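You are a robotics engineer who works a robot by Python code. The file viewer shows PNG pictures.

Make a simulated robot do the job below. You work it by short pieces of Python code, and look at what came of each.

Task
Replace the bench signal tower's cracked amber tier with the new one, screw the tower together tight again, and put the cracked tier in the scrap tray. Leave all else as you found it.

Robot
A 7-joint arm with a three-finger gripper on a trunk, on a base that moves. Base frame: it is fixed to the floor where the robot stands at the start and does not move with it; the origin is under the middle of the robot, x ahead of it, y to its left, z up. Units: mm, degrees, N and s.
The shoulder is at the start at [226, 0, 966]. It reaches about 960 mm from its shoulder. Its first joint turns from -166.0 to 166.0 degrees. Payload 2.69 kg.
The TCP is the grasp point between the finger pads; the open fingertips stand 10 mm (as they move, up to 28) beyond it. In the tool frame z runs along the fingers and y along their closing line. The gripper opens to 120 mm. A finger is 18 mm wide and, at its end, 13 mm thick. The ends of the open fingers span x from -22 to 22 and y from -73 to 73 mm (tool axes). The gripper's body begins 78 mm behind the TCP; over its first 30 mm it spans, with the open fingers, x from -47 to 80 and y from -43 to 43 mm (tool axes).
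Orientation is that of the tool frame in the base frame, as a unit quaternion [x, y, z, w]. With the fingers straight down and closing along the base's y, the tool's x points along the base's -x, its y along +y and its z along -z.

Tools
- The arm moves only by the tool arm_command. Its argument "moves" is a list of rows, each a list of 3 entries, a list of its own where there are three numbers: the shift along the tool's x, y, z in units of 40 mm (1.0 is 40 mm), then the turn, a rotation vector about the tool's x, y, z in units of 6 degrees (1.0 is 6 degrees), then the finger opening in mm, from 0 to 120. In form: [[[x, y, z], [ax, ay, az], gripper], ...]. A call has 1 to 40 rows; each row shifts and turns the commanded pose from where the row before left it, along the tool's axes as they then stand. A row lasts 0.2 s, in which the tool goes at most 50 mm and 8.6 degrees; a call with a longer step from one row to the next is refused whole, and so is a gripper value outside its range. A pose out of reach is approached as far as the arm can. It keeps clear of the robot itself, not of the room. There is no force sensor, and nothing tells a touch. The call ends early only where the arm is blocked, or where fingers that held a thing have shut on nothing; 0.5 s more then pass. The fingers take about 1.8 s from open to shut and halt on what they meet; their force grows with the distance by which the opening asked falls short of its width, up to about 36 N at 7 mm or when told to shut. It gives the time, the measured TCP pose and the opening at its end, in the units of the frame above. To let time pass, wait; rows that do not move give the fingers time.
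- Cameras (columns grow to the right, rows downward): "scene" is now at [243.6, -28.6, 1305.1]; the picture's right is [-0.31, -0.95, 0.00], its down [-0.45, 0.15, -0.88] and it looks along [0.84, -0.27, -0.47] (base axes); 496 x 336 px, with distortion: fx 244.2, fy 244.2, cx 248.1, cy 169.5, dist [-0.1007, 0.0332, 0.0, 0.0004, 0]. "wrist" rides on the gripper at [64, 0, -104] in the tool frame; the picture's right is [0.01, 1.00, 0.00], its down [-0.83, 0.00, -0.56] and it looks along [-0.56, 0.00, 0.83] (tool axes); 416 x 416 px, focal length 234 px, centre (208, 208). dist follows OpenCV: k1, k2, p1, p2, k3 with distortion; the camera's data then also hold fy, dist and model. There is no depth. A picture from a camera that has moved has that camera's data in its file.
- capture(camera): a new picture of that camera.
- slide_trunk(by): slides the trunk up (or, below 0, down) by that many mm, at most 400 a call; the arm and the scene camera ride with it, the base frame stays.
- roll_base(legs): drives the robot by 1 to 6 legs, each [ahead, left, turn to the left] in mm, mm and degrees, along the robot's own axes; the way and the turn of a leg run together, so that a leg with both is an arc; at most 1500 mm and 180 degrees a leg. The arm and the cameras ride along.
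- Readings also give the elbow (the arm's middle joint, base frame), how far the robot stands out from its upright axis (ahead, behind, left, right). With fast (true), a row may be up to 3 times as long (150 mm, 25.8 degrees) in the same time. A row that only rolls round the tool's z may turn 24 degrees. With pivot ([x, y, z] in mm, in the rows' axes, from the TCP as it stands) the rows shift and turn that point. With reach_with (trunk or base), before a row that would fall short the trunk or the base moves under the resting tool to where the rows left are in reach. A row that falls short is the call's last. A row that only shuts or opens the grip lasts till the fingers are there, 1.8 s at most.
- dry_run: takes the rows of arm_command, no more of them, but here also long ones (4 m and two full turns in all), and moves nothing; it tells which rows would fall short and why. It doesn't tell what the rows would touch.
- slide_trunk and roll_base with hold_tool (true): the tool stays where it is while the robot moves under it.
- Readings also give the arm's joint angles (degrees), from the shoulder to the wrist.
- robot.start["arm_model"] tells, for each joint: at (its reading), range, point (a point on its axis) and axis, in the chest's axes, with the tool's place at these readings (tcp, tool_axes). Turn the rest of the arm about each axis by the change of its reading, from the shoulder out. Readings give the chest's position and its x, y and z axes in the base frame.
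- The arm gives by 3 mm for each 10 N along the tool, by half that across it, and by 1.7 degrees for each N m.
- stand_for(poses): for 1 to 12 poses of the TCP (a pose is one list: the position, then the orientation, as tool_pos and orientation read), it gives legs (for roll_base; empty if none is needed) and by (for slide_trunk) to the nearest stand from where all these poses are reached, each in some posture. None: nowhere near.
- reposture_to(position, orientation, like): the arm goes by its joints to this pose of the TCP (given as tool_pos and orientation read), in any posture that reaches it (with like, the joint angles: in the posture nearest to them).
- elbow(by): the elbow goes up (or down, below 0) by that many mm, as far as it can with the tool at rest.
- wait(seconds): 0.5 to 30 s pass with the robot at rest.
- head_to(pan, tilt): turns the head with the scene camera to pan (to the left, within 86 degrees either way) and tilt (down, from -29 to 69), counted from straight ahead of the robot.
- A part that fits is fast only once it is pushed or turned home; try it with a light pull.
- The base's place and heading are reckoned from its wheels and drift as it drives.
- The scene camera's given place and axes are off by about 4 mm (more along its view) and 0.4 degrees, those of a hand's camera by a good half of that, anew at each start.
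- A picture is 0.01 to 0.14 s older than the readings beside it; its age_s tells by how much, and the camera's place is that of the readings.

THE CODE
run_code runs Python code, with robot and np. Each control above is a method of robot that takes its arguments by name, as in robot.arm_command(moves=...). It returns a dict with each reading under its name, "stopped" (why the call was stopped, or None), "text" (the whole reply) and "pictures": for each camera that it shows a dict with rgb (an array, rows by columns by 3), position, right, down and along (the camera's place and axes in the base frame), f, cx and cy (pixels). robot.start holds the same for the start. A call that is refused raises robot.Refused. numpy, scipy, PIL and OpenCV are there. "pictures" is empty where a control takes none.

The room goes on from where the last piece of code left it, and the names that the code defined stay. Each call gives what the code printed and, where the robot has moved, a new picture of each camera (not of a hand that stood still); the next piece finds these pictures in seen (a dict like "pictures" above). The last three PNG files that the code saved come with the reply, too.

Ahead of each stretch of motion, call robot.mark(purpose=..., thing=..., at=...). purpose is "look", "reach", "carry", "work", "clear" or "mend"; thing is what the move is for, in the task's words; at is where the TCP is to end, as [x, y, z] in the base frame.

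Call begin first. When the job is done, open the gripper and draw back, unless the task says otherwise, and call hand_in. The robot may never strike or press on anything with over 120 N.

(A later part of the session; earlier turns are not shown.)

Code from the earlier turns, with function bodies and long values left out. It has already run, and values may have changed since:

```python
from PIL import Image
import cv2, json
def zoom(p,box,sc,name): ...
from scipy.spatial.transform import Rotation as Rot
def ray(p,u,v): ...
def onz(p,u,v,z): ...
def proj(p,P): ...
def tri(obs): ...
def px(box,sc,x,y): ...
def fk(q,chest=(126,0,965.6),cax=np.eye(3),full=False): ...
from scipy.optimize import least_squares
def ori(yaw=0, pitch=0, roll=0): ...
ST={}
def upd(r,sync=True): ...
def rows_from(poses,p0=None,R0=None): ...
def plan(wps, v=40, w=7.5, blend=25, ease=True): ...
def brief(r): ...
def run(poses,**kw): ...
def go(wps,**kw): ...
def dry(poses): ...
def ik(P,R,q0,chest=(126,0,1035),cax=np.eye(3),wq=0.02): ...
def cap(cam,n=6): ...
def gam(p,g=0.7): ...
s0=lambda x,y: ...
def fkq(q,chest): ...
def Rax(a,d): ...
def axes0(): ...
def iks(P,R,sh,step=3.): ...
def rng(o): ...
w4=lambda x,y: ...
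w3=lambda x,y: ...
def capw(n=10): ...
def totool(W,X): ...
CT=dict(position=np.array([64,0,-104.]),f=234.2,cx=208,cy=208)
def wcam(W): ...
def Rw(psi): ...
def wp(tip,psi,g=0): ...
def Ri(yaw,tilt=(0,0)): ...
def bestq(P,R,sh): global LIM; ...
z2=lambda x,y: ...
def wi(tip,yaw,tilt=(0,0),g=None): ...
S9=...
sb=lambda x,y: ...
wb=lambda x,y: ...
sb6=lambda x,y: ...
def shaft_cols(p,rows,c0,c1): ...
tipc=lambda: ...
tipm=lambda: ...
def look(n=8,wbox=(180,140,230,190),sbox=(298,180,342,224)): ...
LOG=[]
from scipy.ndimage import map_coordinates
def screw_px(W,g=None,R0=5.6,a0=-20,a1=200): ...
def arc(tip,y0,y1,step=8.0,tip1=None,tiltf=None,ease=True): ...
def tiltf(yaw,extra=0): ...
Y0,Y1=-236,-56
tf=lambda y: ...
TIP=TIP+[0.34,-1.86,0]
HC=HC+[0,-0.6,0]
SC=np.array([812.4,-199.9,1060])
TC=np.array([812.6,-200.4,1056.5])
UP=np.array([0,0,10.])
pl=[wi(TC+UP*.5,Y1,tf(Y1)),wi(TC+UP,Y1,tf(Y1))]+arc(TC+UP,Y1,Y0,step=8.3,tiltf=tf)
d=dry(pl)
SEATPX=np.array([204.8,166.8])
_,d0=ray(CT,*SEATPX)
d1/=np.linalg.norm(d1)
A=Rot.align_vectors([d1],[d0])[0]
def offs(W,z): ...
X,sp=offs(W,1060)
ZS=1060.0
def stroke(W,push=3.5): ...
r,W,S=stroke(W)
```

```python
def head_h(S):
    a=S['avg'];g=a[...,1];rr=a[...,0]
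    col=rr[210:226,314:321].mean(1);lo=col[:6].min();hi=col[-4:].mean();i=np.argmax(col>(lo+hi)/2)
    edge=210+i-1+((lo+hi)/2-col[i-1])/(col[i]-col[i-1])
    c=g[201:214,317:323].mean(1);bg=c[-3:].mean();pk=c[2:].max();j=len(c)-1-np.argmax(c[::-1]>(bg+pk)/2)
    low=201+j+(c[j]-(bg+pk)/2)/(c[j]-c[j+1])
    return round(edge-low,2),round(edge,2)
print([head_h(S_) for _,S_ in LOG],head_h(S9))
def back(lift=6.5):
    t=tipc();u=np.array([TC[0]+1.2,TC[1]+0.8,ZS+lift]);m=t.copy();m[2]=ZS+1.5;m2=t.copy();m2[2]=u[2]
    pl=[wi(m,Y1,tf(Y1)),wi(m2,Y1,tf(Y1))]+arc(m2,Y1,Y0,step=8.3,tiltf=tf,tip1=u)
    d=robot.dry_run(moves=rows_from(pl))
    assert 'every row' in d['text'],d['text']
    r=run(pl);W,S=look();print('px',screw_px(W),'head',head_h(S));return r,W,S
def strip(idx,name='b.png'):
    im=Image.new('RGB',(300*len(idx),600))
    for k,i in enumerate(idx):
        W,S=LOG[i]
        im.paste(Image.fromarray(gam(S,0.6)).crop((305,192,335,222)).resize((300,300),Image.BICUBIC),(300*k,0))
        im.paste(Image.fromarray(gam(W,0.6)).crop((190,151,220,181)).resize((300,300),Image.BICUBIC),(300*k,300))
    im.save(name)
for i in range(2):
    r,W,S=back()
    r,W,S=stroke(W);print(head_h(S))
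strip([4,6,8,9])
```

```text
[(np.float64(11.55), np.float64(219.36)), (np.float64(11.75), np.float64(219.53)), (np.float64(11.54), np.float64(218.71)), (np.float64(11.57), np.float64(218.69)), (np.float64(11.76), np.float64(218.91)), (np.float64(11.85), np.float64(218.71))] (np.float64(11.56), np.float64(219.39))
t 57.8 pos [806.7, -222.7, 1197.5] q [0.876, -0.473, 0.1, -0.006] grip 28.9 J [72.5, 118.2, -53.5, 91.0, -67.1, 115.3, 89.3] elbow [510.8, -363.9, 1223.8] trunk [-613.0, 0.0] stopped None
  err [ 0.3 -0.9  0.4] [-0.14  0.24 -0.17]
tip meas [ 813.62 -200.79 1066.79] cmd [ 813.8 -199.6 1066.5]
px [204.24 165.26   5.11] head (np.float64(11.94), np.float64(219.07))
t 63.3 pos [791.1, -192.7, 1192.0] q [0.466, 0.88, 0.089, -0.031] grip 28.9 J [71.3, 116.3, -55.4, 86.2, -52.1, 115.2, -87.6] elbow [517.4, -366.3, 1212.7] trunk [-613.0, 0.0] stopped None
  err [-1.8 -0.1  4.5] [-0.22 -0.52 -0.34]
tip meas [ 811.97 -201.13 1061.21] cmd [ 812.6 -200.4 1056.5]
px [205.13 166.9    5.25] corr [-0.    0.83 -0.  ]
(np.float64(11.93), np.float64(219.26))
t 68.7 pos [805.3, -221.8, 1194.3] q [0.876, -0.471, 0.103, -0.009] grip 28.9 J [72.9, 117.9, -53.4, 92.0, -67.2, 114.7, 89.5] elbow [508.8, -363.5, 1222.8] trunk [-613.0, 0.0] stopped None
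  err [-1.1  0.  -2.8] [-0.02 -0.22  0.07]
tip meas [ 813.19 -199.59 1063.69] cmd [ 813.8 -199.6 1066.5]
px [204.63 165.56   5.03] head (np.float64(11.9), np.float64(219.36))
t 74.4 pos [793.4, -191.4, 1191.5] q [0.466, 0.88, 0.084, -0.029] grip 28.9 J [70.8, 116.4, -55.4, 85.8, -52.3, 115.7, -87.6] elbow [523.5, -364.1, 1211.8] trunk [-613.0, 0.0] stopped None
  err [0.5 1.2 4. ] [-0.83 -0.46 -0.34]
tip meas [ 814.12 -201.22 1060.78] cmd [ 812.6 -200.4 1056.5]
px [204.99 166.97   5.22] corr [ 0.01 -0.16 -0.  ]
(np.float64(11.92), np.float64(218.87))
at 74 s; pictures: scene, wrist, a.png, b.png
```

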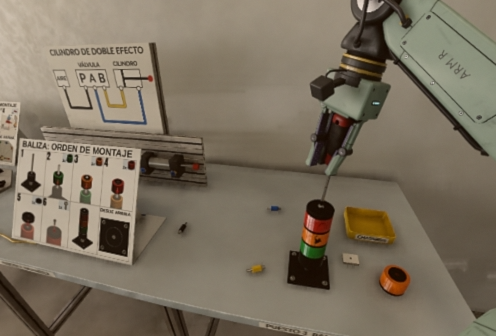

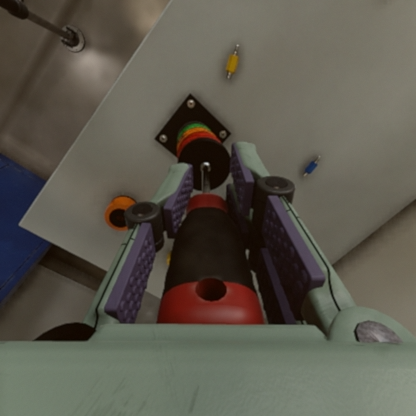

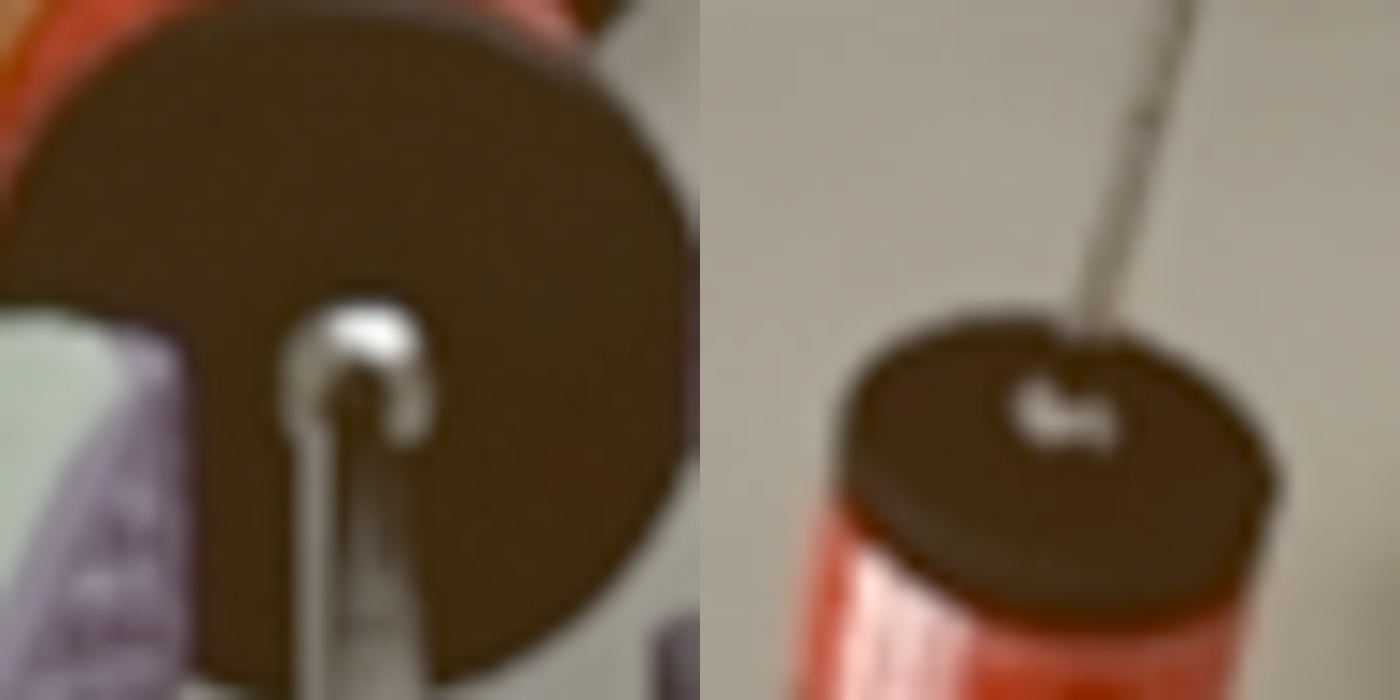

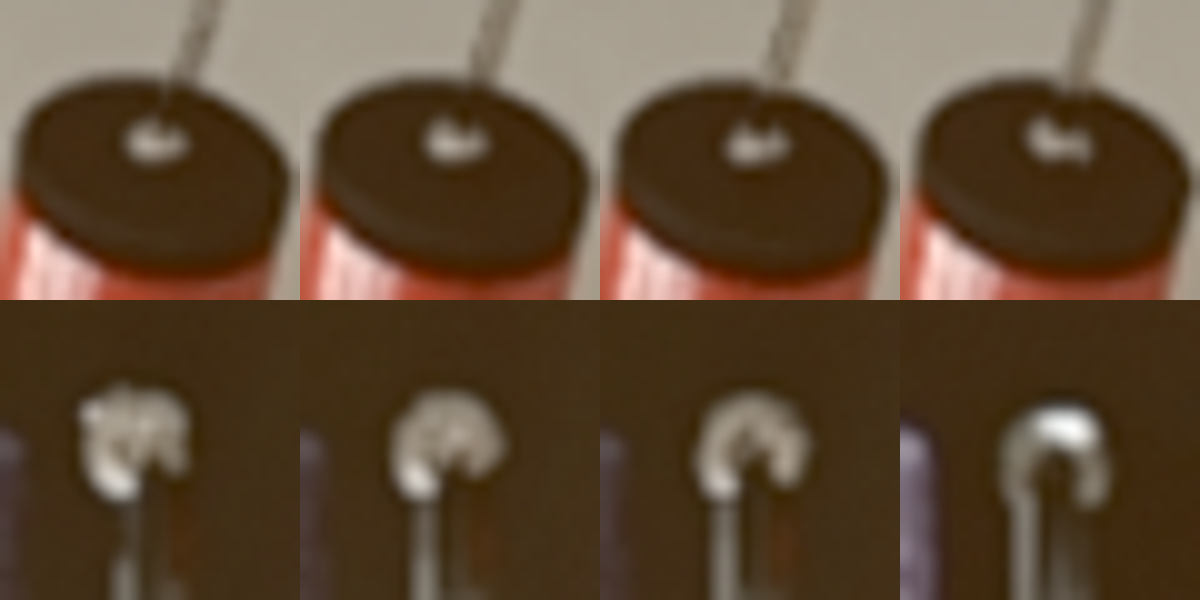

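```python
NS=4
for i in range(2):
    ZS+=0.4
    r,W,S=back()
    r,W,S=stroke(W);print(head_h(S));NS+=1
strip([10,11,12,13])
```

```text
t 79.9 pos [807.3, -220.3, 1194.6] q [0.875, -0.474, 0.102, -0.006] grip 28.9 J [72.5, 118.2, -53.5, 91.5, -67.1, 115.0, 89.8] elbow [510.1, -365.4, 1227.2] trunk [-613.0, 0.0] stopped None
  err [ 0.9  1.5 -2.9] [-0.23  0.03 -0.32]
tip meas [ 814.76 -198.63 1063.88] cmd [ 813.8 -199.6 1066.9]
px [205.77 164.36   5.01] head (np.float64(12.0), np.float64(218.91))
t 85.5 pos [792.0, -191.7, 1192.6] q [0.467, 0.88, 0.085, -0.03] grip 28.9 J [70.9, 116.5, -55.4, 85.9, -52.3, 115.6, -87.5] elbow [521.5, -363.7, 1213.1] trunk [-613.0, 0.0] stopped None
  err [-0.9  0.9  4.7] [-0.68 -0.4  -0.43]
tip meas [ 812.58 -201.21 1061.83] cmd [ 812.6 -200.4 1056.9]
px [204.99 166.96   5.26] corr [-0.93 -1.57 -0.  ]
(np.float64(12.07), np.float64(218.87))
t 90.8 pos [806.9, -222.7, 1197.2] q [0.877, -0.47, 0.103, -0.007] grip 28.9 J [72.8, 118.3, -53.6, 91.2, -67.1, 114.8, 89.1] elbow [510.4, -364.3, 1226.1] trunk [-613.0, 0.0] stopped None
  err [ 0.5 -0.9 -0.7] [-0.23 -0.1   0.2 ]
tip meas [ 814.47 -200.96 1066.5 ] cmd [ 813.8 -199.6 1067.3]
px [205.44 165.71   5.06] head (np.float64(12.03), np.float64(218.92))
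t 96.7 pos [790.8, -191.9, 1193.6] q [0.466, 0.88, 0.086, -0.032] grip 28.9 J [70.7, 116.3, -55.3, 85.7, -52.4, 115.8, -87.6] elbow [524.2, -367.1, 1215.3] trunk [-613.0, 0.0] stopped None
  err [-2.1  0.7  5.3] [-0.47 -0.26 -0.32]
tip meas [ 811.08 -200.89 1062.75] cmd [ 812.6 -200.4 1057.3]
px [204.9  166.92   5.21] corr [-1.07  0.59 -0.  ]
(np.float64(12.39), np.float64(219.28))
at 97 s; pictures: scene, wrist, a.png, b.png
```

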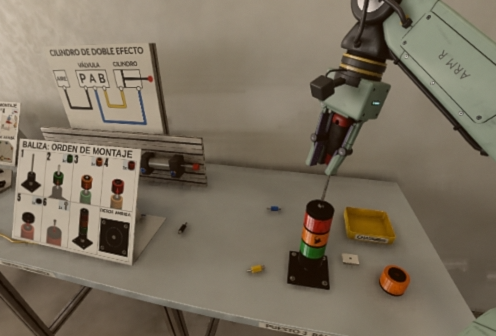

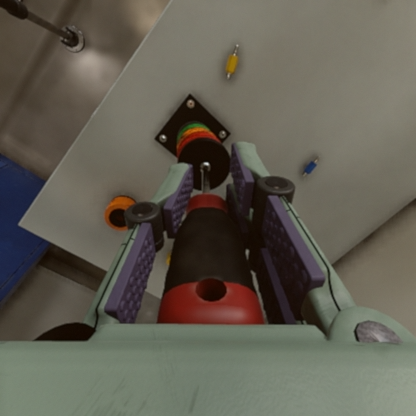

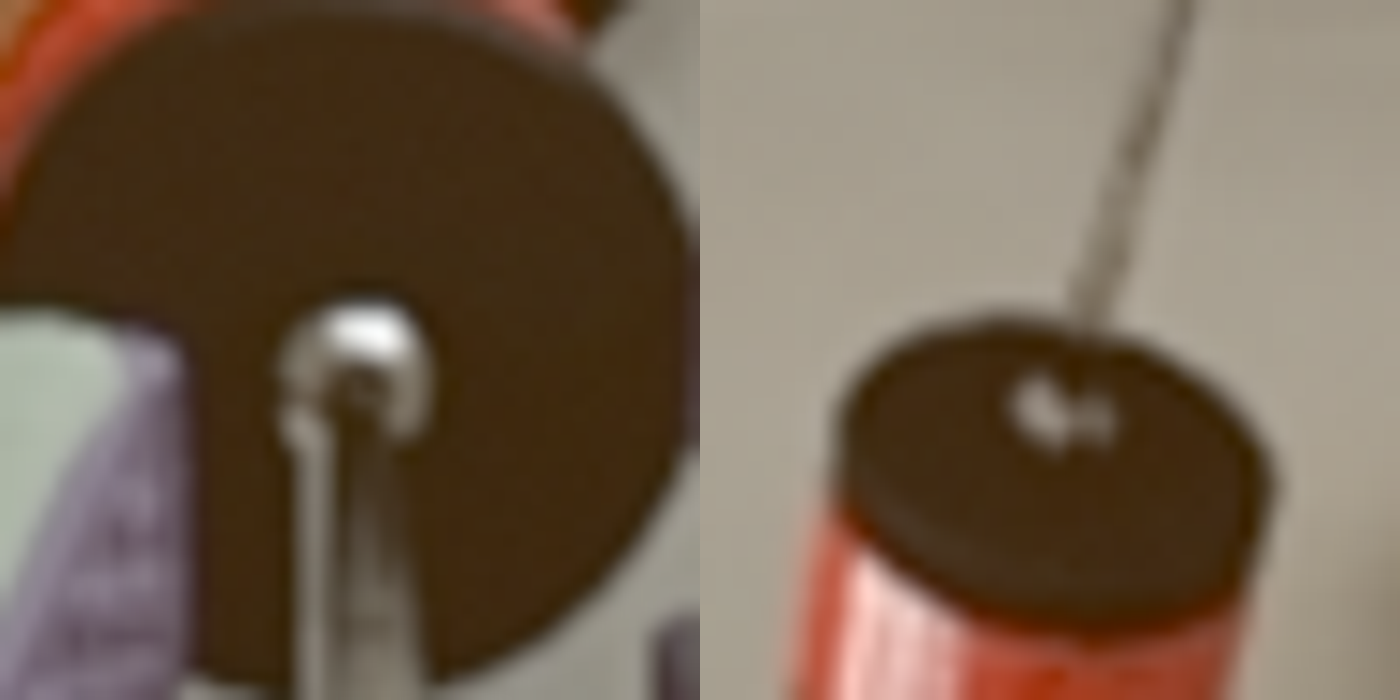

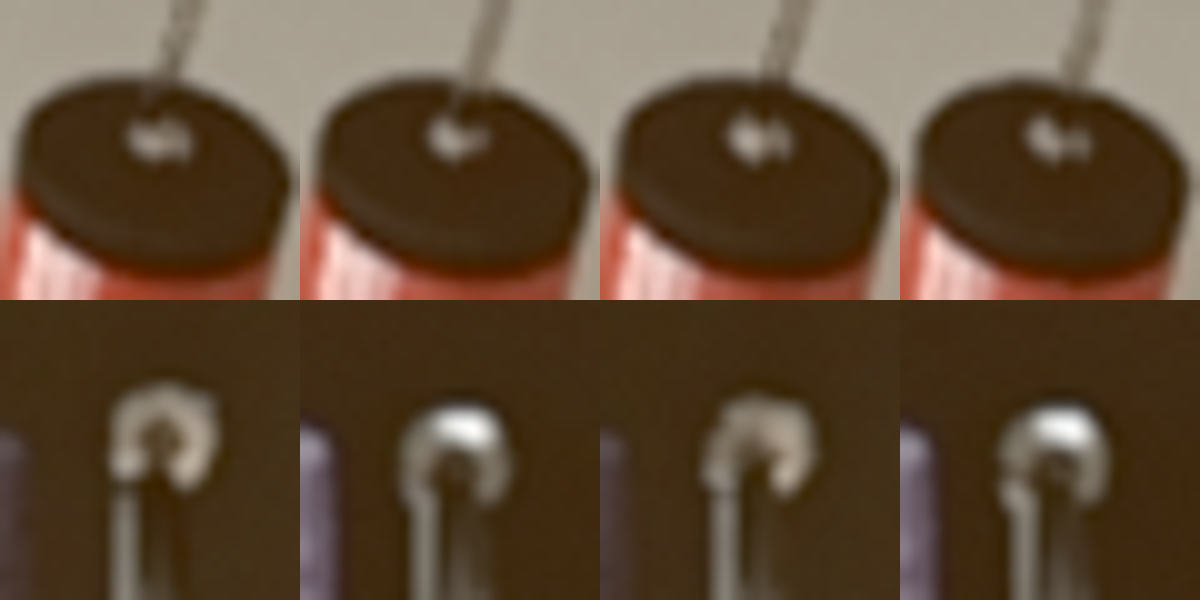

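```python
def cmdW(W):
    V=dict(W);V['tp']=ST['p'].copy();V['tR']=ST['R'].copy();return V
def stroke(W,push=3.0):
    X,sp=offs(cmdW(W),ZS+1);c=(X-tipc())*[1,1,0]*0.8
    assert np.linalg.norm(c)<4,c
    t0=tipc()+c;a=t0.copy();a[2]=ZS+3.5;b=t0.copy();b[2]=ZS-push
    e=np.array([TC[0],TC[1],ZS-push+0.4])
    pl=[wi(a,Y0,tf(Y0)),wi((a+b)/2,Y0,tf(Y0)),wi(b,Y0,tf(Y0))]+arc(b,Y0,Y1,step=8.3,tiltf=tf,tip1=e)
    r=run(pl);W,S=look();print('px',screw_px(W),'corr',c);return r,W,S
ZS=1062.3;EX=4.3
for i in range(2):
    r,W,S=back()
    if head_h(S)[0]>13.5: print('head up');break
    r,W,S=stroke(W);print(head_h(S));NS+=1;ZS+=0.4
strip(list(range(len(LOG)-4,len(LOG))))
```

```text
t 102.2 pos [803.8, -221.1, 1197.6] q [0.876, -0.472, 0.102, -0.01] grip 28.9 J [72.8, 117.9, -52.9, 91.6, -67.1, 115.1, 89.6] elbow [510.3, -365.9, 1223.7] trunk [-613.0, 0.0] stopped None
  err [-1.8  1.2 -1.7] [-0.04  0.18 -0.02]
tip meas [ 811.61 -198.53 1067.05] cmd [ 813.8 -199.6 1068.8]
px [204.78 164.     5.15] head (np.float64(12.3), np.float64(219.0))
t 107.8 pos [791.1, -192.7, 1194.5] q [0.464, 0.881, 0.088, -0.032] grip 28.9 J [70.8, 116.4, -55.3, 85.4, -52.0, 115.8, -87.9] elbow [520.0, -363.5, 1212.7] trunk [-613.0, 0.0] stopped None
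  err [-1.   0.3  3.9] [-0.45 -0.04 -0.07]
tip meas [ 811.71 -201.15 1063.67] cmd [ 812.6 -200.4 1059.7]
px [204.49 167.28   5.4 ] corr [ 1.28 -0.81 -0.  ]
(np.float64(12.41), np.float64(218.78))
t 113.4 pos [806.3, -222.5, 1197.9] q [0.875, -0.473, 0.103, -0.009] grip 28.9 J [72.7, 118.3, -53.3, 91.0, -67.2, 115.0, 89.4] elbow [512.1, -363.6, 1222.8] trunk [-613.0, 0.0] stopped None
  err [ 0.7 -0.2 -1.8] [-0.18  0.12 -0.19]
tip meas [ 814.31 -200.27 1067.3 ] cmd [ 813.8 -199.6 1069.2]
px [206.12 165.5    5.11] head (np.float64(12.18), np.float64(218.9))
t 119.2 pos [790.9, -193.5, 1194.6] q [0.467, 0.879, 0.09, -0.033] grip 28.9 J [71.0, 116.8, -55.5, 85.2, -51.7, 115.6, -87.8] elbow [521.9, -369.6, 1213.2] trunk [-613.0, 0.0] stopped None
  err [-1.2 -0.5  3.6] [-0.19 -0.01 -0.48]
tip meas [ 811.38 -201.49 1063.72] cmd [ 812.6 -200.4 1060.1]
px [204.42 167.29   5.47] corr [-0.41 -0.4  -0.  ]
(np.float64(12.81), np.float64(218.65))
at 119 s; pictures: scene, wrist, a.png, b.png
```

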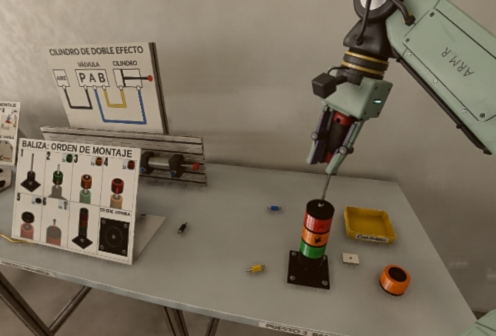

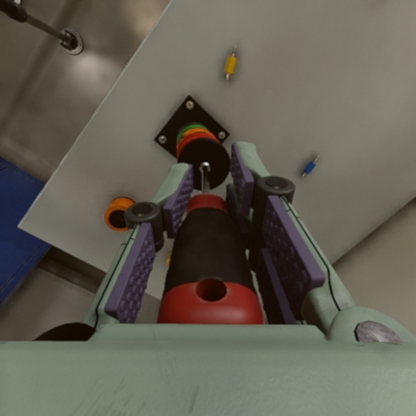

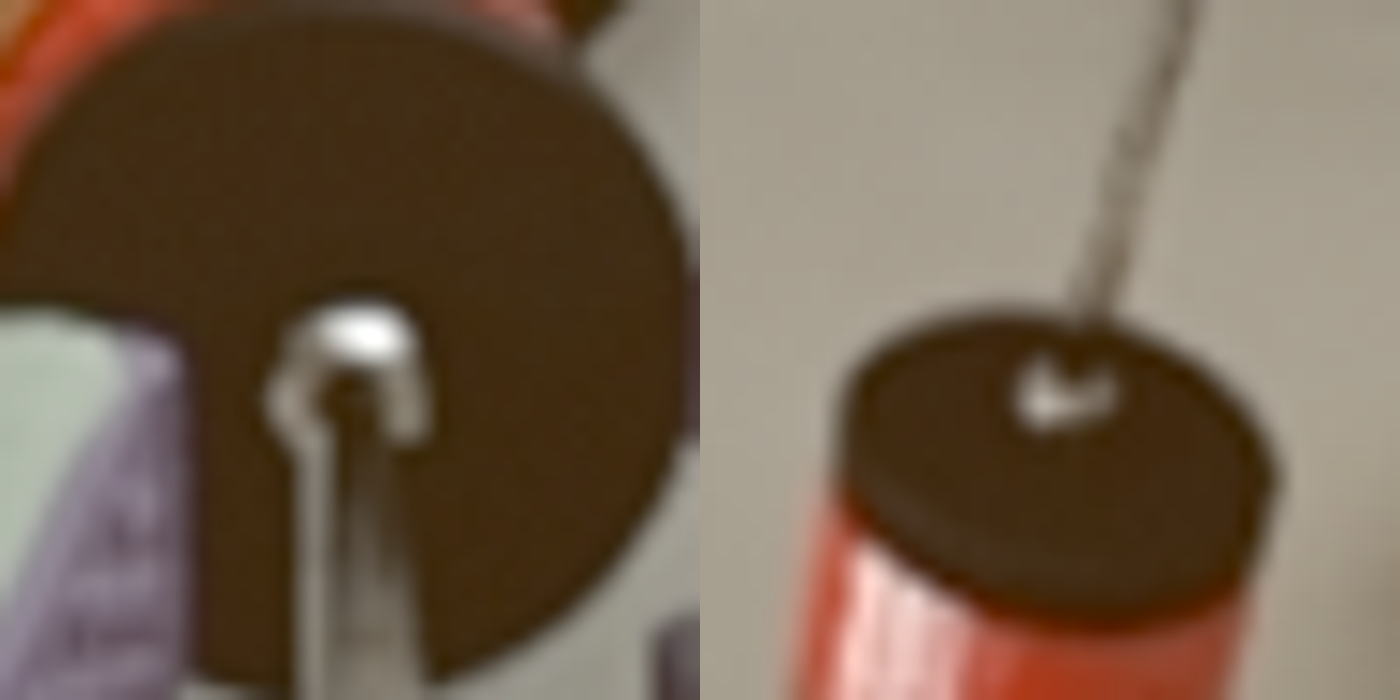

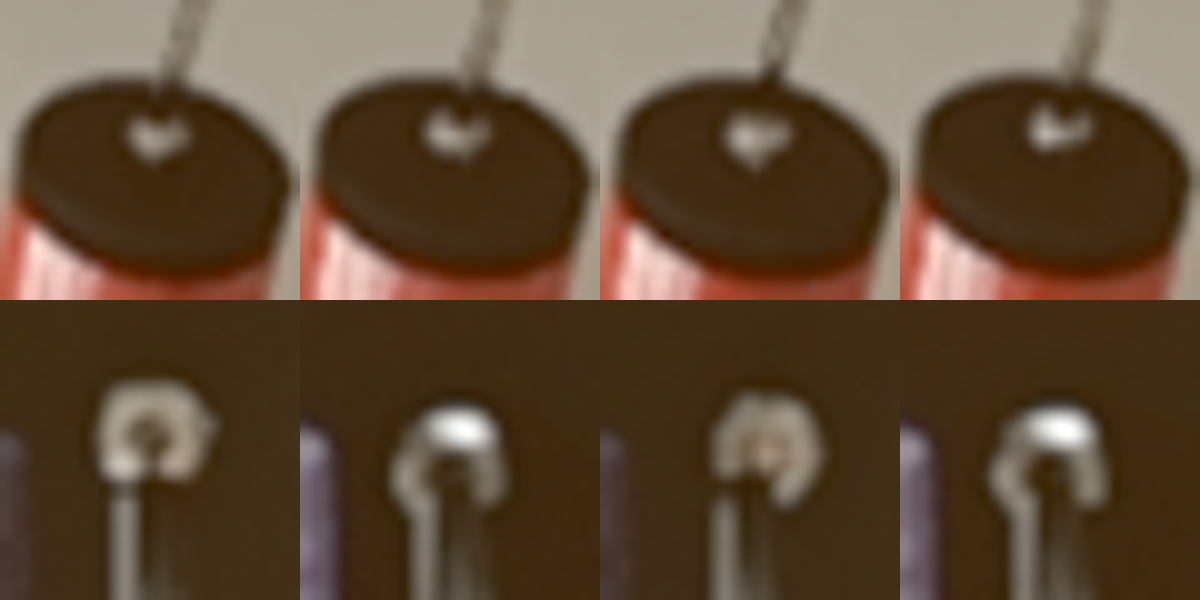

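```python
def retip(pxy,k=1.0):
    global TIP
    o,d=ray(CT,*pxy);TIP=TIP+k*(o+d*(TIP[2]-o[2])/d[2]-TIP)
retip((204.45,167.28),0.8);print(TIP)
ZS=1063.4
for i in range(2):
    r,W,S=back()
    if head_h(S)[0]>14: print('head up');break
    r,W,S=stroke(W);print(head_h(S));NS+=1;ZS+=0.4
strip(list(range(len(LOG)-4,len(LOG))))
```

```text
[-37.05  -4.41 127.5 ]
t 124.6 pos [805.0, -221.4, 1199.3] q [0.875, -0.474, 0.103, -0.008] grip 28.9 J [72.7, 118.5, -53.1, 90.8, -67.0, 115.2, 89.5] elbow [506.9, -363.0, 1225.6] trunk [-613.0, 0.0] stopped None
  err [-0.6  1.  -1.2] [-0.12  0.18 -0.28]
tip meas [ 812.94 -198.86 1068.62] cmd [ 813.8 -199.6 1069.9]
px [205.61 164.37   5.03] head (np.float64(12.89), np.float64(218.72))
t 130.2 pos [789.7, -192.8, 1194.6] q [0.467, 0.879, 0.09, -0.029] grip 28.9 J [71.2, 116.6, -55.1, 85.9, -51.9, 115.4, -87.5] elbow [520.6, -364.3, 1214.1] trunk [-613.0, 0.0] stopped None
  err [-2.4  0.1  2.8] [-0.56 -0.41 -0.53]
tip meas [ 811.09 -201.82 1063.8 ] cmd [ 812.6 -200.4 1060.8]
px [204.54 167.42   5.44] corr [ 0.49 -1.37 -0.  ]
(np.float64(12.08), np.float64(218.96))
t 135.6 pos [805.5, -221.2, 1200.0] q [0.874, -0.475, 0.103, -0.008] grip 28.9 J [72.6, 118.3, -53.0, 91.0, -67.3, 115.3, 89.7] elbow [510.7, -364.5, 1226.6] trunk [-613.0, 0.0] stopped None
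  err [-0.1  1.2 -0.9] [-0.1   0.16 -0.43]
tip meas [ 813.53 -198.65 1069.33] cmd [ 813.8 -199.6 1070.3]
px [205.77 164.83   5.12] head (np.float64(13.02), np.float64(218.89))
t 141.2 pos [790.0, -192.0, 1193.7] q [0.464, 0.881, 0.09, -0.029] grip 28.9 J [71.2, 116.5, -55.0, 85.9, -52.0, 115.4, -87.8] elbow [519.8, -362.8, 1214.0] trunk [-613.0, 0.0] stopped None
  err [-2.1  0.9  1.5] [-0.57 -0.45 -0.12]
tip meas [ 811.54 -200.89 1062.91] cmd [ 812.6 -200.4 1061.2]
px [204.49 167.61   5.44] corr [ 0.16 -1.15 -0.  ]
(np.float64(11.51), np.float64(218.96))
at 141 s; pictures: scene, wrist, a.png, b.png
```

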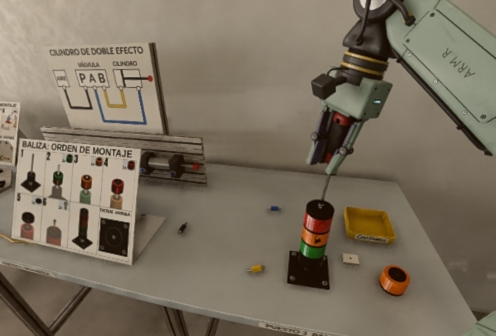

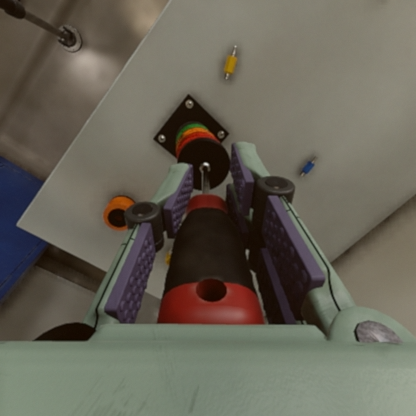

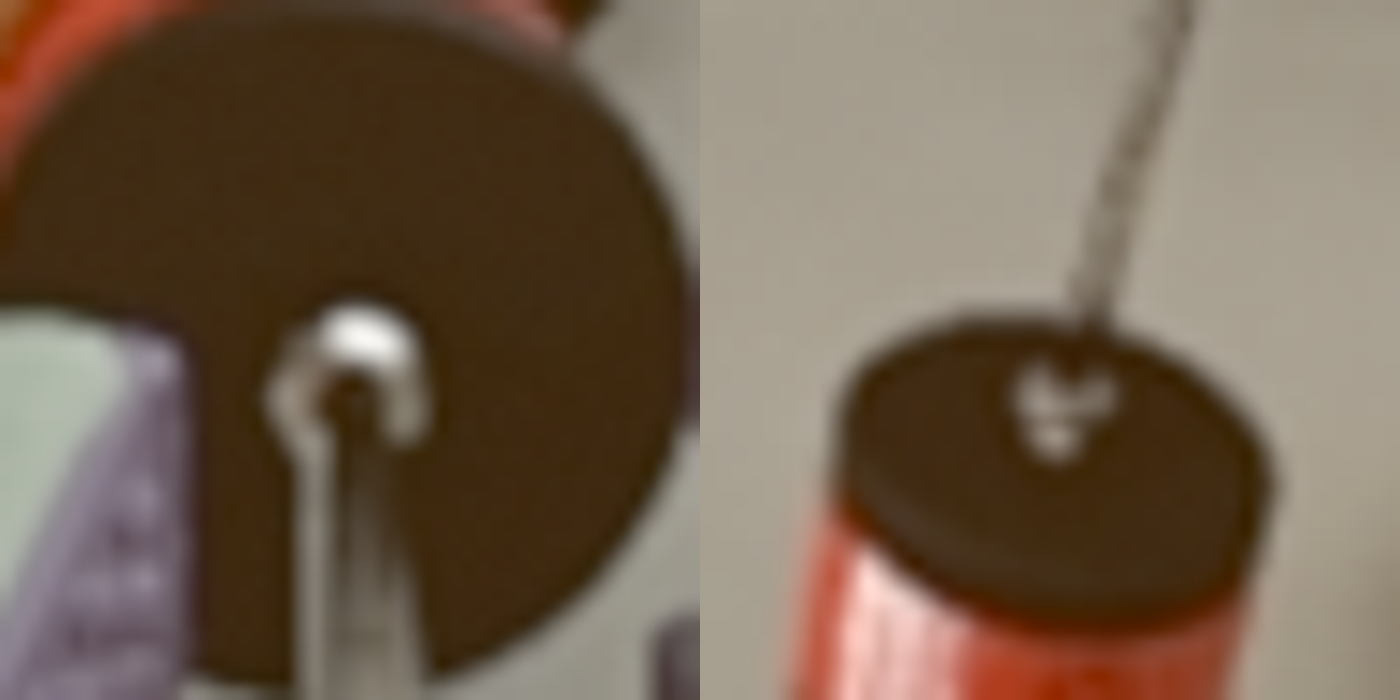

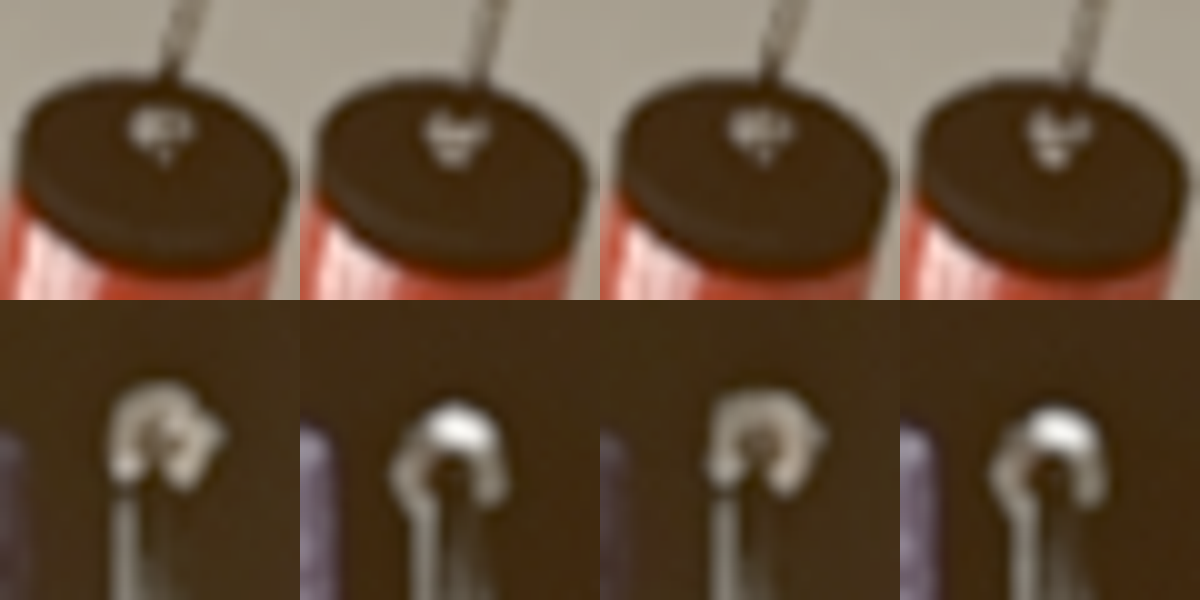

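```python
def reg(A,B,box,ch=None):
    x0,y0,x1,y1=box
    f=lambda P:(P['avg'][...,0]-P['avg'][...,1])/P['avg'].mean() if ch=='rg' else P['avg'].mean(2)/P['avg'].mean()
    a=cv2.GaussianBlur(f(A),(0,0),1.0);b=cv2.GaussianBlur(f(B),(0,0),1.0)
    v,u=np.mgrid[y0:y1,x0:x1]
    o=least_squares(lambda x:(map_coordinates(b,[v+x[1],u+x[0]],order=3)*x[2]+x[3]-a[y0:y1,x0:x1]).ravel(),[0,0,1,0])
    return o.x[:2]
ref=LOG[-1][1]
for i in range(3,len(LOG),2):
    S_=LOG[i][1]
    t=reg(ref,S_,(296,212,340,262),'rg');c=reg(ref,S_,(300,60,385,172))
    h=reg(ref,S_,(314,201,327,207))
    print(i,t,c-t,'mm',round(-(c-t)[1]*1.85,2),'head',h-t,LOG[i][0]['J'])
```

```text
3 [ 0.24 -0.18] [-0.57  1.28] mm -2.37 head [-0.24  0.72] [71.5, 117.7, -56.9, 85.2, -50.8, 114.8, -88.9]
5 [ 0.13 -0.26] [-0.67  1.79] mm -3.31 head [-0.12  0.45] [71.0, 116.5, -55.5, 85.8, -52.1, 115.5, -87.9]
7 [0.04 0.17] [-0.21  2.27] mm -4.19 head [-0.11  0.56] [71.3, 116.3, -55.4, 86.2, -52.1, 115.2, -87.6]
9 [ 0.14 -0.  ] [-1.19  1.53] mm -2.83 head [0.03 0.42] [70.8, 116.4, -55.4, 85.8, -52.3, 115.7, -87.6]
11 [ 0.11 -0.07] [-1.22  1.33] mm -2.46 head [-0.13  0.32] [70.9, 116.5, -55.4, 85.9, -52.3, 115.6, -87.5]
13 [0.03 0.14] [-1.09  1.23] mm -2.27 head [-0.21  0.26] [70.7, 116.3, -55.3, 85.7, -52.4, 115.8, -87.6]
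15 [ 0.07 -0.14] [-0.03  0.27] mm -0.5 head [-0.21  0.02] [70.8, 116.4, -55.3, 85.4, -52.0, 115.8, -87.9]
17 [ 0.15 -0.31] [ 0.2 -0.3] mm 0.55 head [-0.12 -0.14] [71.0, 116.8, -55.5, 85.2, -51.7, 115.6, -87.8]
19 [-0.03 -0.01] [-0.01  0.11] mm -0.21 head [0.06 0.  ] [71.2, 116.6, -55.1, 85.9, -51.9, 115.4, -87.5]
21 [0. 0.] [0. 0.] mm -0.0 head [0. 0.] [71.2, 116.5, -55.0, 85.9, -52.0, 115.4, -87.8]
at 141 s; pictures: none, as the robot has not moved
```

```python
def regc(A,B,c,h,g=(0,0)):
    a=cv2.GaussianBlur(A['avg'],(0,0),1.0);b=cv2.GaussianBlur(B['avg'],(0,0),1.0)
    x,y=int(round(c[0])),int(round(c[1]))
    T=a[y-h:y+h+1,x-h:x+h+1]
    m=8;gx,gy=int(round(g[0])),int(round(g[1]))
    res=cv2.matchTemplate(b[y+gy-h-m:y+gy+h+m+1,x+gx-h-m:x+gx+h+m+1].astype(np.float32),T.astype(np.float32),cv2.TM_CCOEFF_NORMED)
    j,i=np.unravel_index(res.argmax(),res.shape)
    v,u=np.mgrid[y-h:y+h+1,x-h:x+h+1]
    o=least_squares(lambda q:np.concatenate([(map_coordinates(b[...,k],[v+q[1],u+q[0]],order=1)*q[2]+q[3]-T[...,k]).ravel() for k in range(3)]),[i-m+gx+.01,j-m+gy+.01,1,0])
    return o.x[:2]
def vispose(ref,W,feats):
    C=wcam(ref);P=np.array([onz(C,u,v,z) for u,v,z,h in feats])
    uv=np.array([np.array([u,v])+regc(ref,W,(u,v),h) for u,v,z,h in feats])
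    def mk(x): return dict(tp=ref['tp']+x[:3],tR=Rot.from_rotvec(np.radians(x[3:])).as_matrix()@ref['tR'])
    o=least_squares(lambda x:(proj(wcam(mk(x)),P)-uv).ravel(),np.zeros(6));V=mk(o.x)
    return V,o.x,np.abs(o.fun).max()
F=[(230,62,862,17),(307,166,862,11),(116,213,885,12),(190,103,863,7),(162,137,863,7),(221,133,863,6),(192,128,990,9),(19,223,855,9)]
ref=LOG[-1][0]
for i in range(3,len(LOG),2):
    V,x,e=vispose(ref,LOG[i][0],F);print(i,V['tp']+V['tR']@TIP,x[3:],round(e,2))
```

```text
3 [ 812.27 -201.47 1058.35] [-0.09  1.23 -0.2 ] 0.3
5 [ 811.87 -201.57 1059.18] [-0.2   0.5  -0.04] 0.24
7 [ 811.63 -201.51 1059.62] [ 0.1   0.3  -0.38] 0.28
9 [ 811.79 -201.44 1059.97] [-0.43  0.58 -0.18] 0.21
11 [ 811.69 -201.32 1060.57] [-0.47  0.39 -0.24] 0.14
13 [ 811.69 -201.4  1061.05] [-0.31  0.48 -0.11] 0.28
15 [ 811.93 -200.9  1061.46] [0.06 0.52 0.1 ] 0.12
17 [ 811.78 -201.16 1061.95] [ 0.23  0.49 -0.3 ] 0.19
19 [ 811.69 -200.9  1062.67] [ 0.1   0.13 -0.3 ] 0.14
21 [ 811.54 -200.89 1062.91] [0. 0. 0.] 0.0
at 141 s; pictures: none, as the robot has not moved
```

```python
REF=LOG[-1][0]
def vz(W):
    V,x,e=vispose(REF,W,F);t=V['tp']+V['tR']@TIP;print('VIS',t,x[3:],round(e,2));return t[2]
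ZH=[1062.91]
ZS=1064.0;EX=4.5
def cycles(n):
    global NS,ZS,EX,W,S
    for i in range(n):
        r,W,S=back()
        sp=screw_px(W)
        if sp[1]>166.6: print('screw may hang on the bit');return
        r,W,S=stroke(W);NS+=1;ZH.append(vz(W));ZS=ZH[-1]+1.1;EX+=0.08
        if ZH[-1]-ZH[-2]<0.15: print('no rise');return
cycles(3)
print(NS,np.round(ZH,2))
strip(list(range(len(LOG)-4,len(LOG))))
```

```text
t 146.5 pos [805.0, -220.2, 1200.5] q [0.876, -0.471, 0.105, -0.01] grip 28.9 J [72.8, 118.1, -52.8, 91.4, -67.1, 115.1, 89.6] elbow [512.0, -363.1, 1225.7] trunk [-613.0, 0.0] stopped None
  err [-0.2  2.5 -0.5] [-0.15  0.05  0.1 ]
tip meas [ 813.48 -197.48 1069.88] cmd [ 813.8 -199.6 1070.5]
px [205.83 163.84   5.2 ] head (np.float64(12.86), np.float64(219.36))
t 152.1 pos [790.6, -193.0, 1196.8] q [0.467, 0.88, 0.089, -0.022] grip 28.9 J [71.5, 116.8, -54.6, 85.8, -52.3, 115.4, -87.7] elbow [514.7, -366.9, 1216.6] trunk [-613.0, 0.0] stopped None
  err [-1.1  0.1  4.4] [-1.13 -0.89 -0.55]
tip meas [ 813.48 -203.13 1066.33] cmd [ 812.6 -200.4 1061.4]
px [204.59 164.23   5.33] corr [ 0.62 -1.9  -0.  ]
VIS [ 812.83 -202.81 1066.26] [-0.23 -0.54 -0.37] 0.13
Traceback (most recent call last):
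  File "code48", line 15, in <module>
    cycles(3)
    ~~~~~~^^^
  File "code48", line 10, in cycles
    r,W,S=back()
          ~~~~^^
  File "code42", line 14, in back
    assert 'every row' in d['text'],d['text']
           ^^^^^^^^^^^^^^^^^^^^^^^^
AssertionError: would fall short: row 25 (row 25: the arm would meet the robot's body; short by 2.0 mm and 4.0 degrees; another posture of the arm reaches the last pose; with reach_with the robot looks for a place from which the rows are in reach)
at 152 s; pictures: scene, wrist, a.png
```

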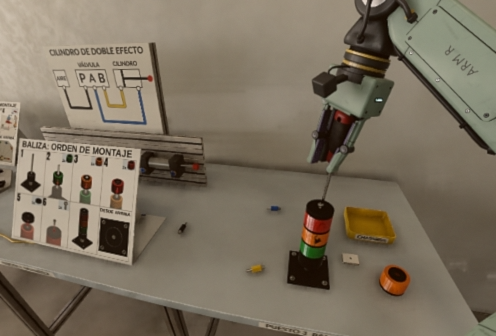

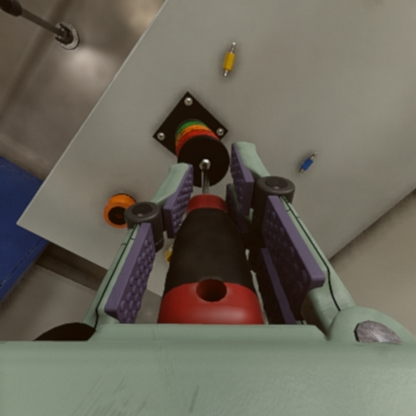

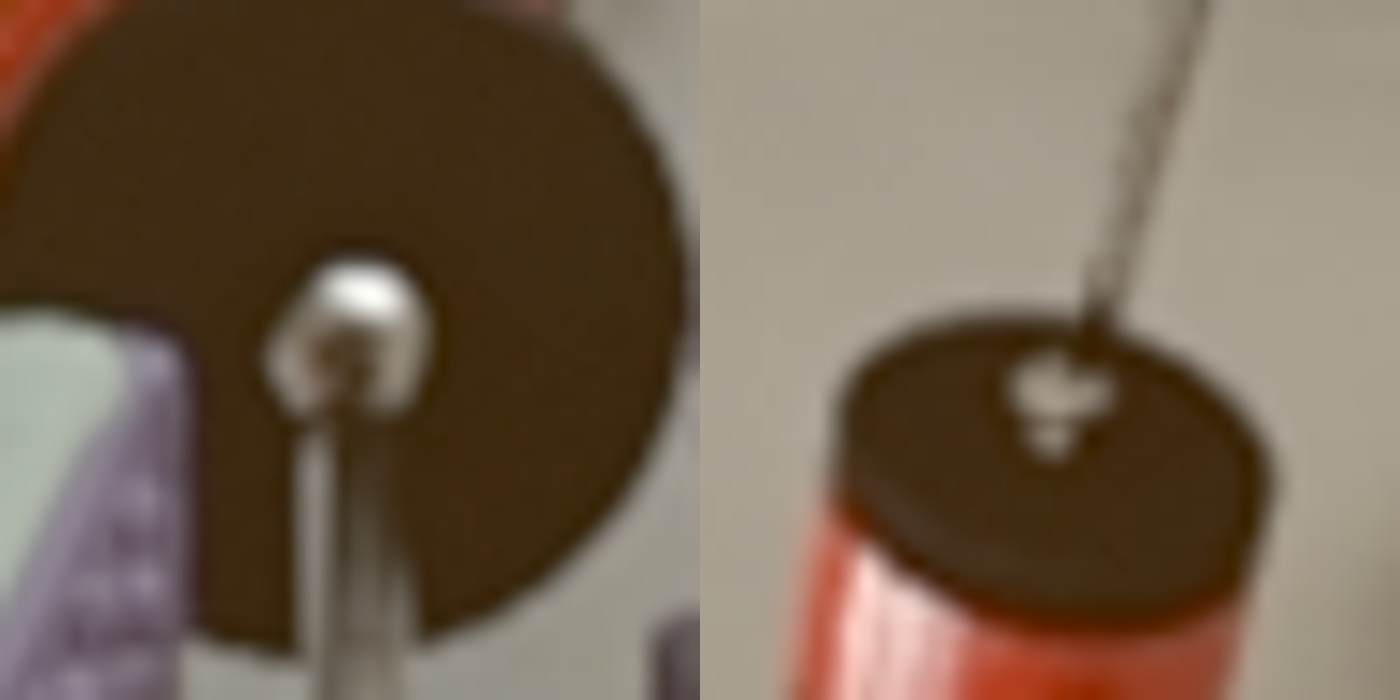

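```python
ZH.pop();NS-=1;ZS=1064.0
AIM=np.array([813.4,-199.8]);VB=np.array([0.9,-1.2])
def stroke(W,push=3.0):
    X,sp=offs(cmdW(W),ZS+1);c=(X[:2]-VB-AIM)*0.4
    assert np.linalg.norm(c)<2,c
    a=np.r_[AIM+c,ZS+3.5];b=np.r_[AIM+c,ZS-push]
    e=np.array([TC[0],TC[1],ZS-push+0.4])
    pl=[wi(a,Y0,tf(Y0)),wi((a+b)/2,Y0,tf(Y0)),wi(b,Y0,tf(Y0))]+arc(b,Y0,Y1,step=8.3,tiltf=tf,tip1=e)
    r=run(pl);W,S=look();print('px',screw_px(W),'corr',c);return r,W,S
def cycles(n):
    global NS,ZS,EX,W,S
    for i in range(n):
        r,W,S=back()
        sp=screw_px(W)
        if sp[1]>166.6: print('screw may hang on the bit');return
        r,W,S=stroke(W);z=vz(W)
        if abs(z-ZH[-1])>1.5: print('not seated?');return
        NS+=1;ZH.append(z);ZS=ZH[-1]+1.1;EX+=0.08
        if ZH[-1]-ZH[-2]<0.15: print('no rise');return
cycles(3)
print(NS,np.round(ZH,2))
strip(list(range(len(LOG)-4,len(LOG))))
```

```text
t 157.6 pos [802.3, -220.2, 1197.8] q [0.874, -0.474, 0.104, -0.011] grip 28.9 J [73.1, 118.1, -52.7, 91.8, -66.9, 115.1, 90.1] elbow [508.4, -364.3, 1223.5] trunk [-613.0, 0.0] stopped None
  err [-2.7  2.5 -3.2] [ 0.    0.15 -0.3 ]
tip meas [ 810.88 -197.1  1067.26] cmd [ 813.8 -199.6 1070.5]
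px [203.9  163.17   5.15] head (np.float64(11.84), np.float64(219.0))
t 163.3 pos [788.8, -191.6, 1194.8] q [0.462, 0.881, 0.094, -0.025] grip 28.9 J [71.8, 116.6, -54.5, 86.1, -51.8, 115.1, -87.9] elbow [516.0, -366.4, 1215.3] trunk [-613.0, 0.0] stopped None
  err [-2.7  1.6  2.4] [-0.5  -0.84  0.02]
tip meas [ 811.82 -199.98 1064.23] cmd [ 812.6 -200.4 1061.4]
px [204.24 167.61   5.45] corr [ 0.96 -0.14]
VIS [ 811.29 -200.31 1064.18] [ 0.38 -0.48  0.12] 0.18
t 170.4 pos [803.0, -221.2, 1201.0] q [0.875, -0.472, 0.106, -0.012] grip 28.9 J [73.0, 118.0, -52.4, 91.4, -67.1, 115.3, 89.6] elbow [507.5, -363.4, 1224.5] trunk [-613.0, 0.0] stopped None
  err [-1.8  1.6 -1.3] [-0.07 -0.03 -0.03]
tip meas [ 812.03 -198.13 1070.48] cmd [ 813.8  -199.6  1071.78]
px [204.16 163.87   5.06] head (np.float64(11.89), np.float64(219.05))
t 176.1 pos [789.3, -194.0, 1197.6] q [0.466, 0.88, 0.091, -0.026] grip 28.9 J [71.4, 116.7, -54.6, 85.6, -52.1, 115.6, -87.8] elbow [518.4, -364.7, 1216.7] trunk [-613.0, 0.0] stopped None
  err [-2.  -0.8  4. ] [-0.79 -0.46 -0.41]
tip meas [ 811.56 -203.12 1066.95] cmd [ 812.6  -200.4  1062.68]
px [205.26 165.37   5.53] corr [0.69 0.06]
VIS [ 811.38 -202.3  1066.17] [-0.08 -0.32 -0.27] 0.18
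not seated?
11 [1062.91 1064.18]
at 176 s; pictures: scene, wrist, a.png, b.png
```

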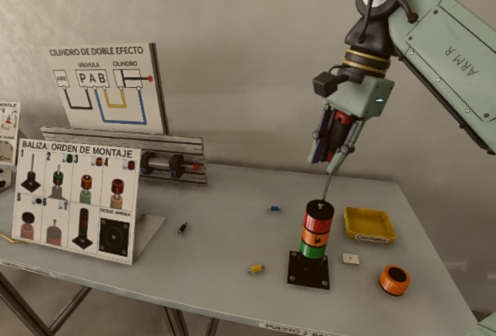

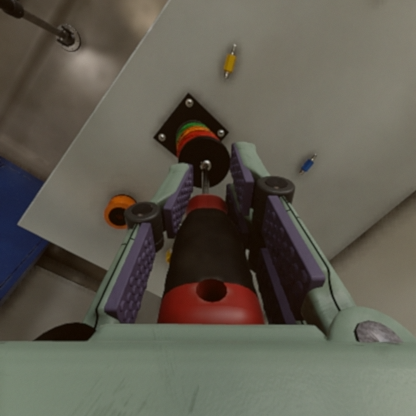

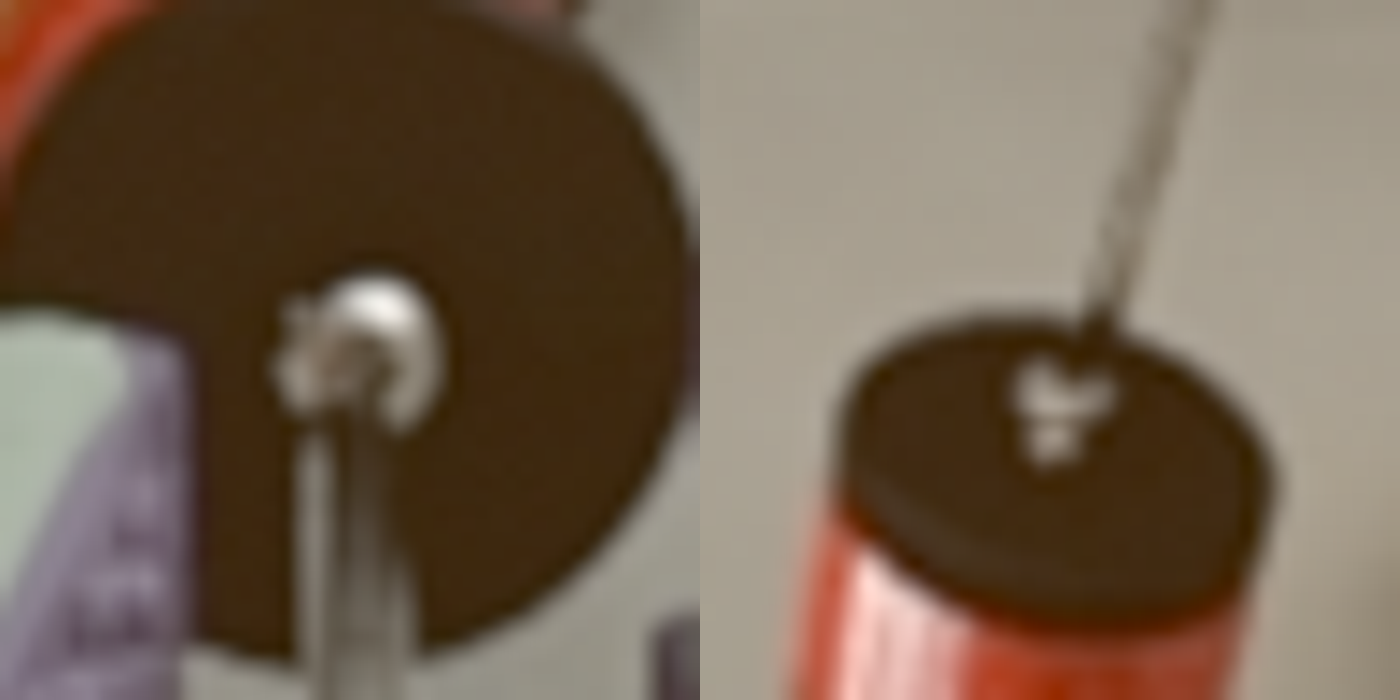

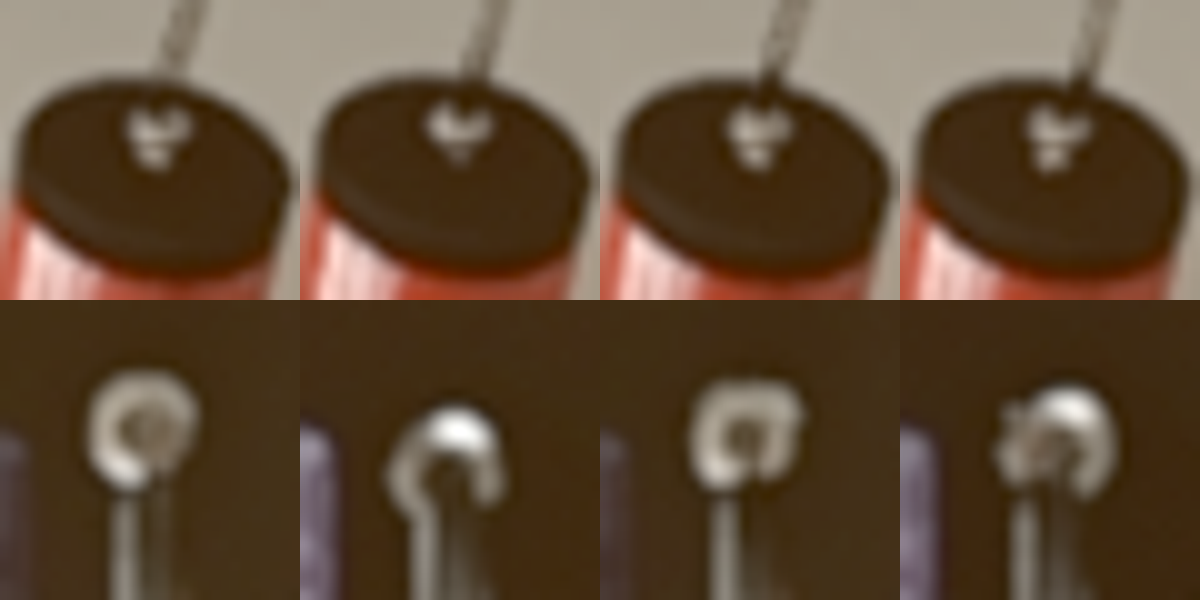

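```python
zoom(gam(LOG[-2][0]),(0,0,416,416),2,'a.png')
def cap_px(W,c0):
    # cap outline against the bench, left and right
    return None
F0=[(88,100,862,14),(316,44,885,24),(241,67,862,16),(216,108,863,6),(247,138,863,5),(213,132,990,9),(86,234,860,10)]
ref0=LOG[4][0]
def head_px(W,g):
    a=W['avg'].mean(2);x,y=int(round(g[0])),int(round(g[1]))
    sub=a[y-8:y+9,x-8:x+9];bg=np.percentile(sub,15);lvl=np.percentile(sub,85)
    m=np.clip((a-bg)/(lvl-bg),0,1);pts=[]
    for th in np.radians(np.r_[np.arange(-40,221,10)]):
        rr=np.arange(8.5,3,-0.05);u=g[0]+rr*np.cos(th);v=g[1]-rr*np.sin(th)
        pr=map_coordinates(m,[v,u],order=1);j=np.argmax(pr>0.5)
        if j>0: pts.append((u[j],v[j]))
    pts=np.array(pts)
    return least_squares(lambda x:np.hypot(*(pts-x[:2]).T)-x[2],[*g,5.2],loss='soft_l1',f_scale=.3).x
for i in range(4,len(LOG),2):
    W_=LOG[i][0];V,x,e=vispose(ref0,W_,F0);sp=head_px(W_,screw_px(W_)[:2])
    z=1060+min((i-4)/2*0.5,10)
    print(i,'tip',V['tp']+V['tR']@TIP,round(e,2),'px',sp,'head',onz(wcam(V),*sp[:2],z))
```

```text
4 tip [ 811.45 -201.01 1066.46] 0.0 px [202.81 164.61   5.08] head [ 814.34 -200.5  1060.  ]
6 tip [ 812.29 -200.7  1065.62] 0.1 px [204.1  165.23   5.18] head [ 813.67 -200.81 1060.5 ]
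8 tip [ 812.83 -199.96 1063.61] 0.23 px [204.58 165.7    5.35] head [ 813.61 -200.63 1061.  ]
10 tip [ 813.32 -197.99 1064.22] 0.3 px [205.86 164.57   5.4 ] head [ 813.63 -200.45 1061.5 ]
12 tip [ 813.64 -200.   1065.51] 0.21 px [205.58 165.75   5.31] head [ 813.47 -201.02 1062.  ]
14 tip [ 812.34 -198.53 1066.62] 0.34 px [204.69 164.13   5.45] head [ 813.93 -200.26 1062.5 ]
16 tip [ 814.65 -199.6  1067.39] 0.19 px [206.32 165.42   5.28] head [ 814.01 -201.14 1063.  ]
18 tip [ 813.59 -198.89 1069.51] 0.22 px [205.65 164.54   5.32] head [ 814.04 -200.38 1063.5 ]
20 tip [ 813.52 -199.18 1068.46] 0.18 px [205.83 164.99   5.47] head [ 813.59 -200.78 1064.  ]
22 tip [ 813.39 -197.82 1069.19] 0.26 px [205.86 163.94   5.38] head [ 814.06 -200.32 1064.5 ]
24 tip [ 811.68 -197.68 1068.62] 0.16 px [203.54 162.98   5.16] head [ 814.97 -199.87 1065.  ]
26 tip [ 812.06 -199.11 1070.85] 0.22 px [203.94 163.96   5.29] head [ 814.42 -200.2  1065.5 ]
at 176 s; pictures: a.png
```

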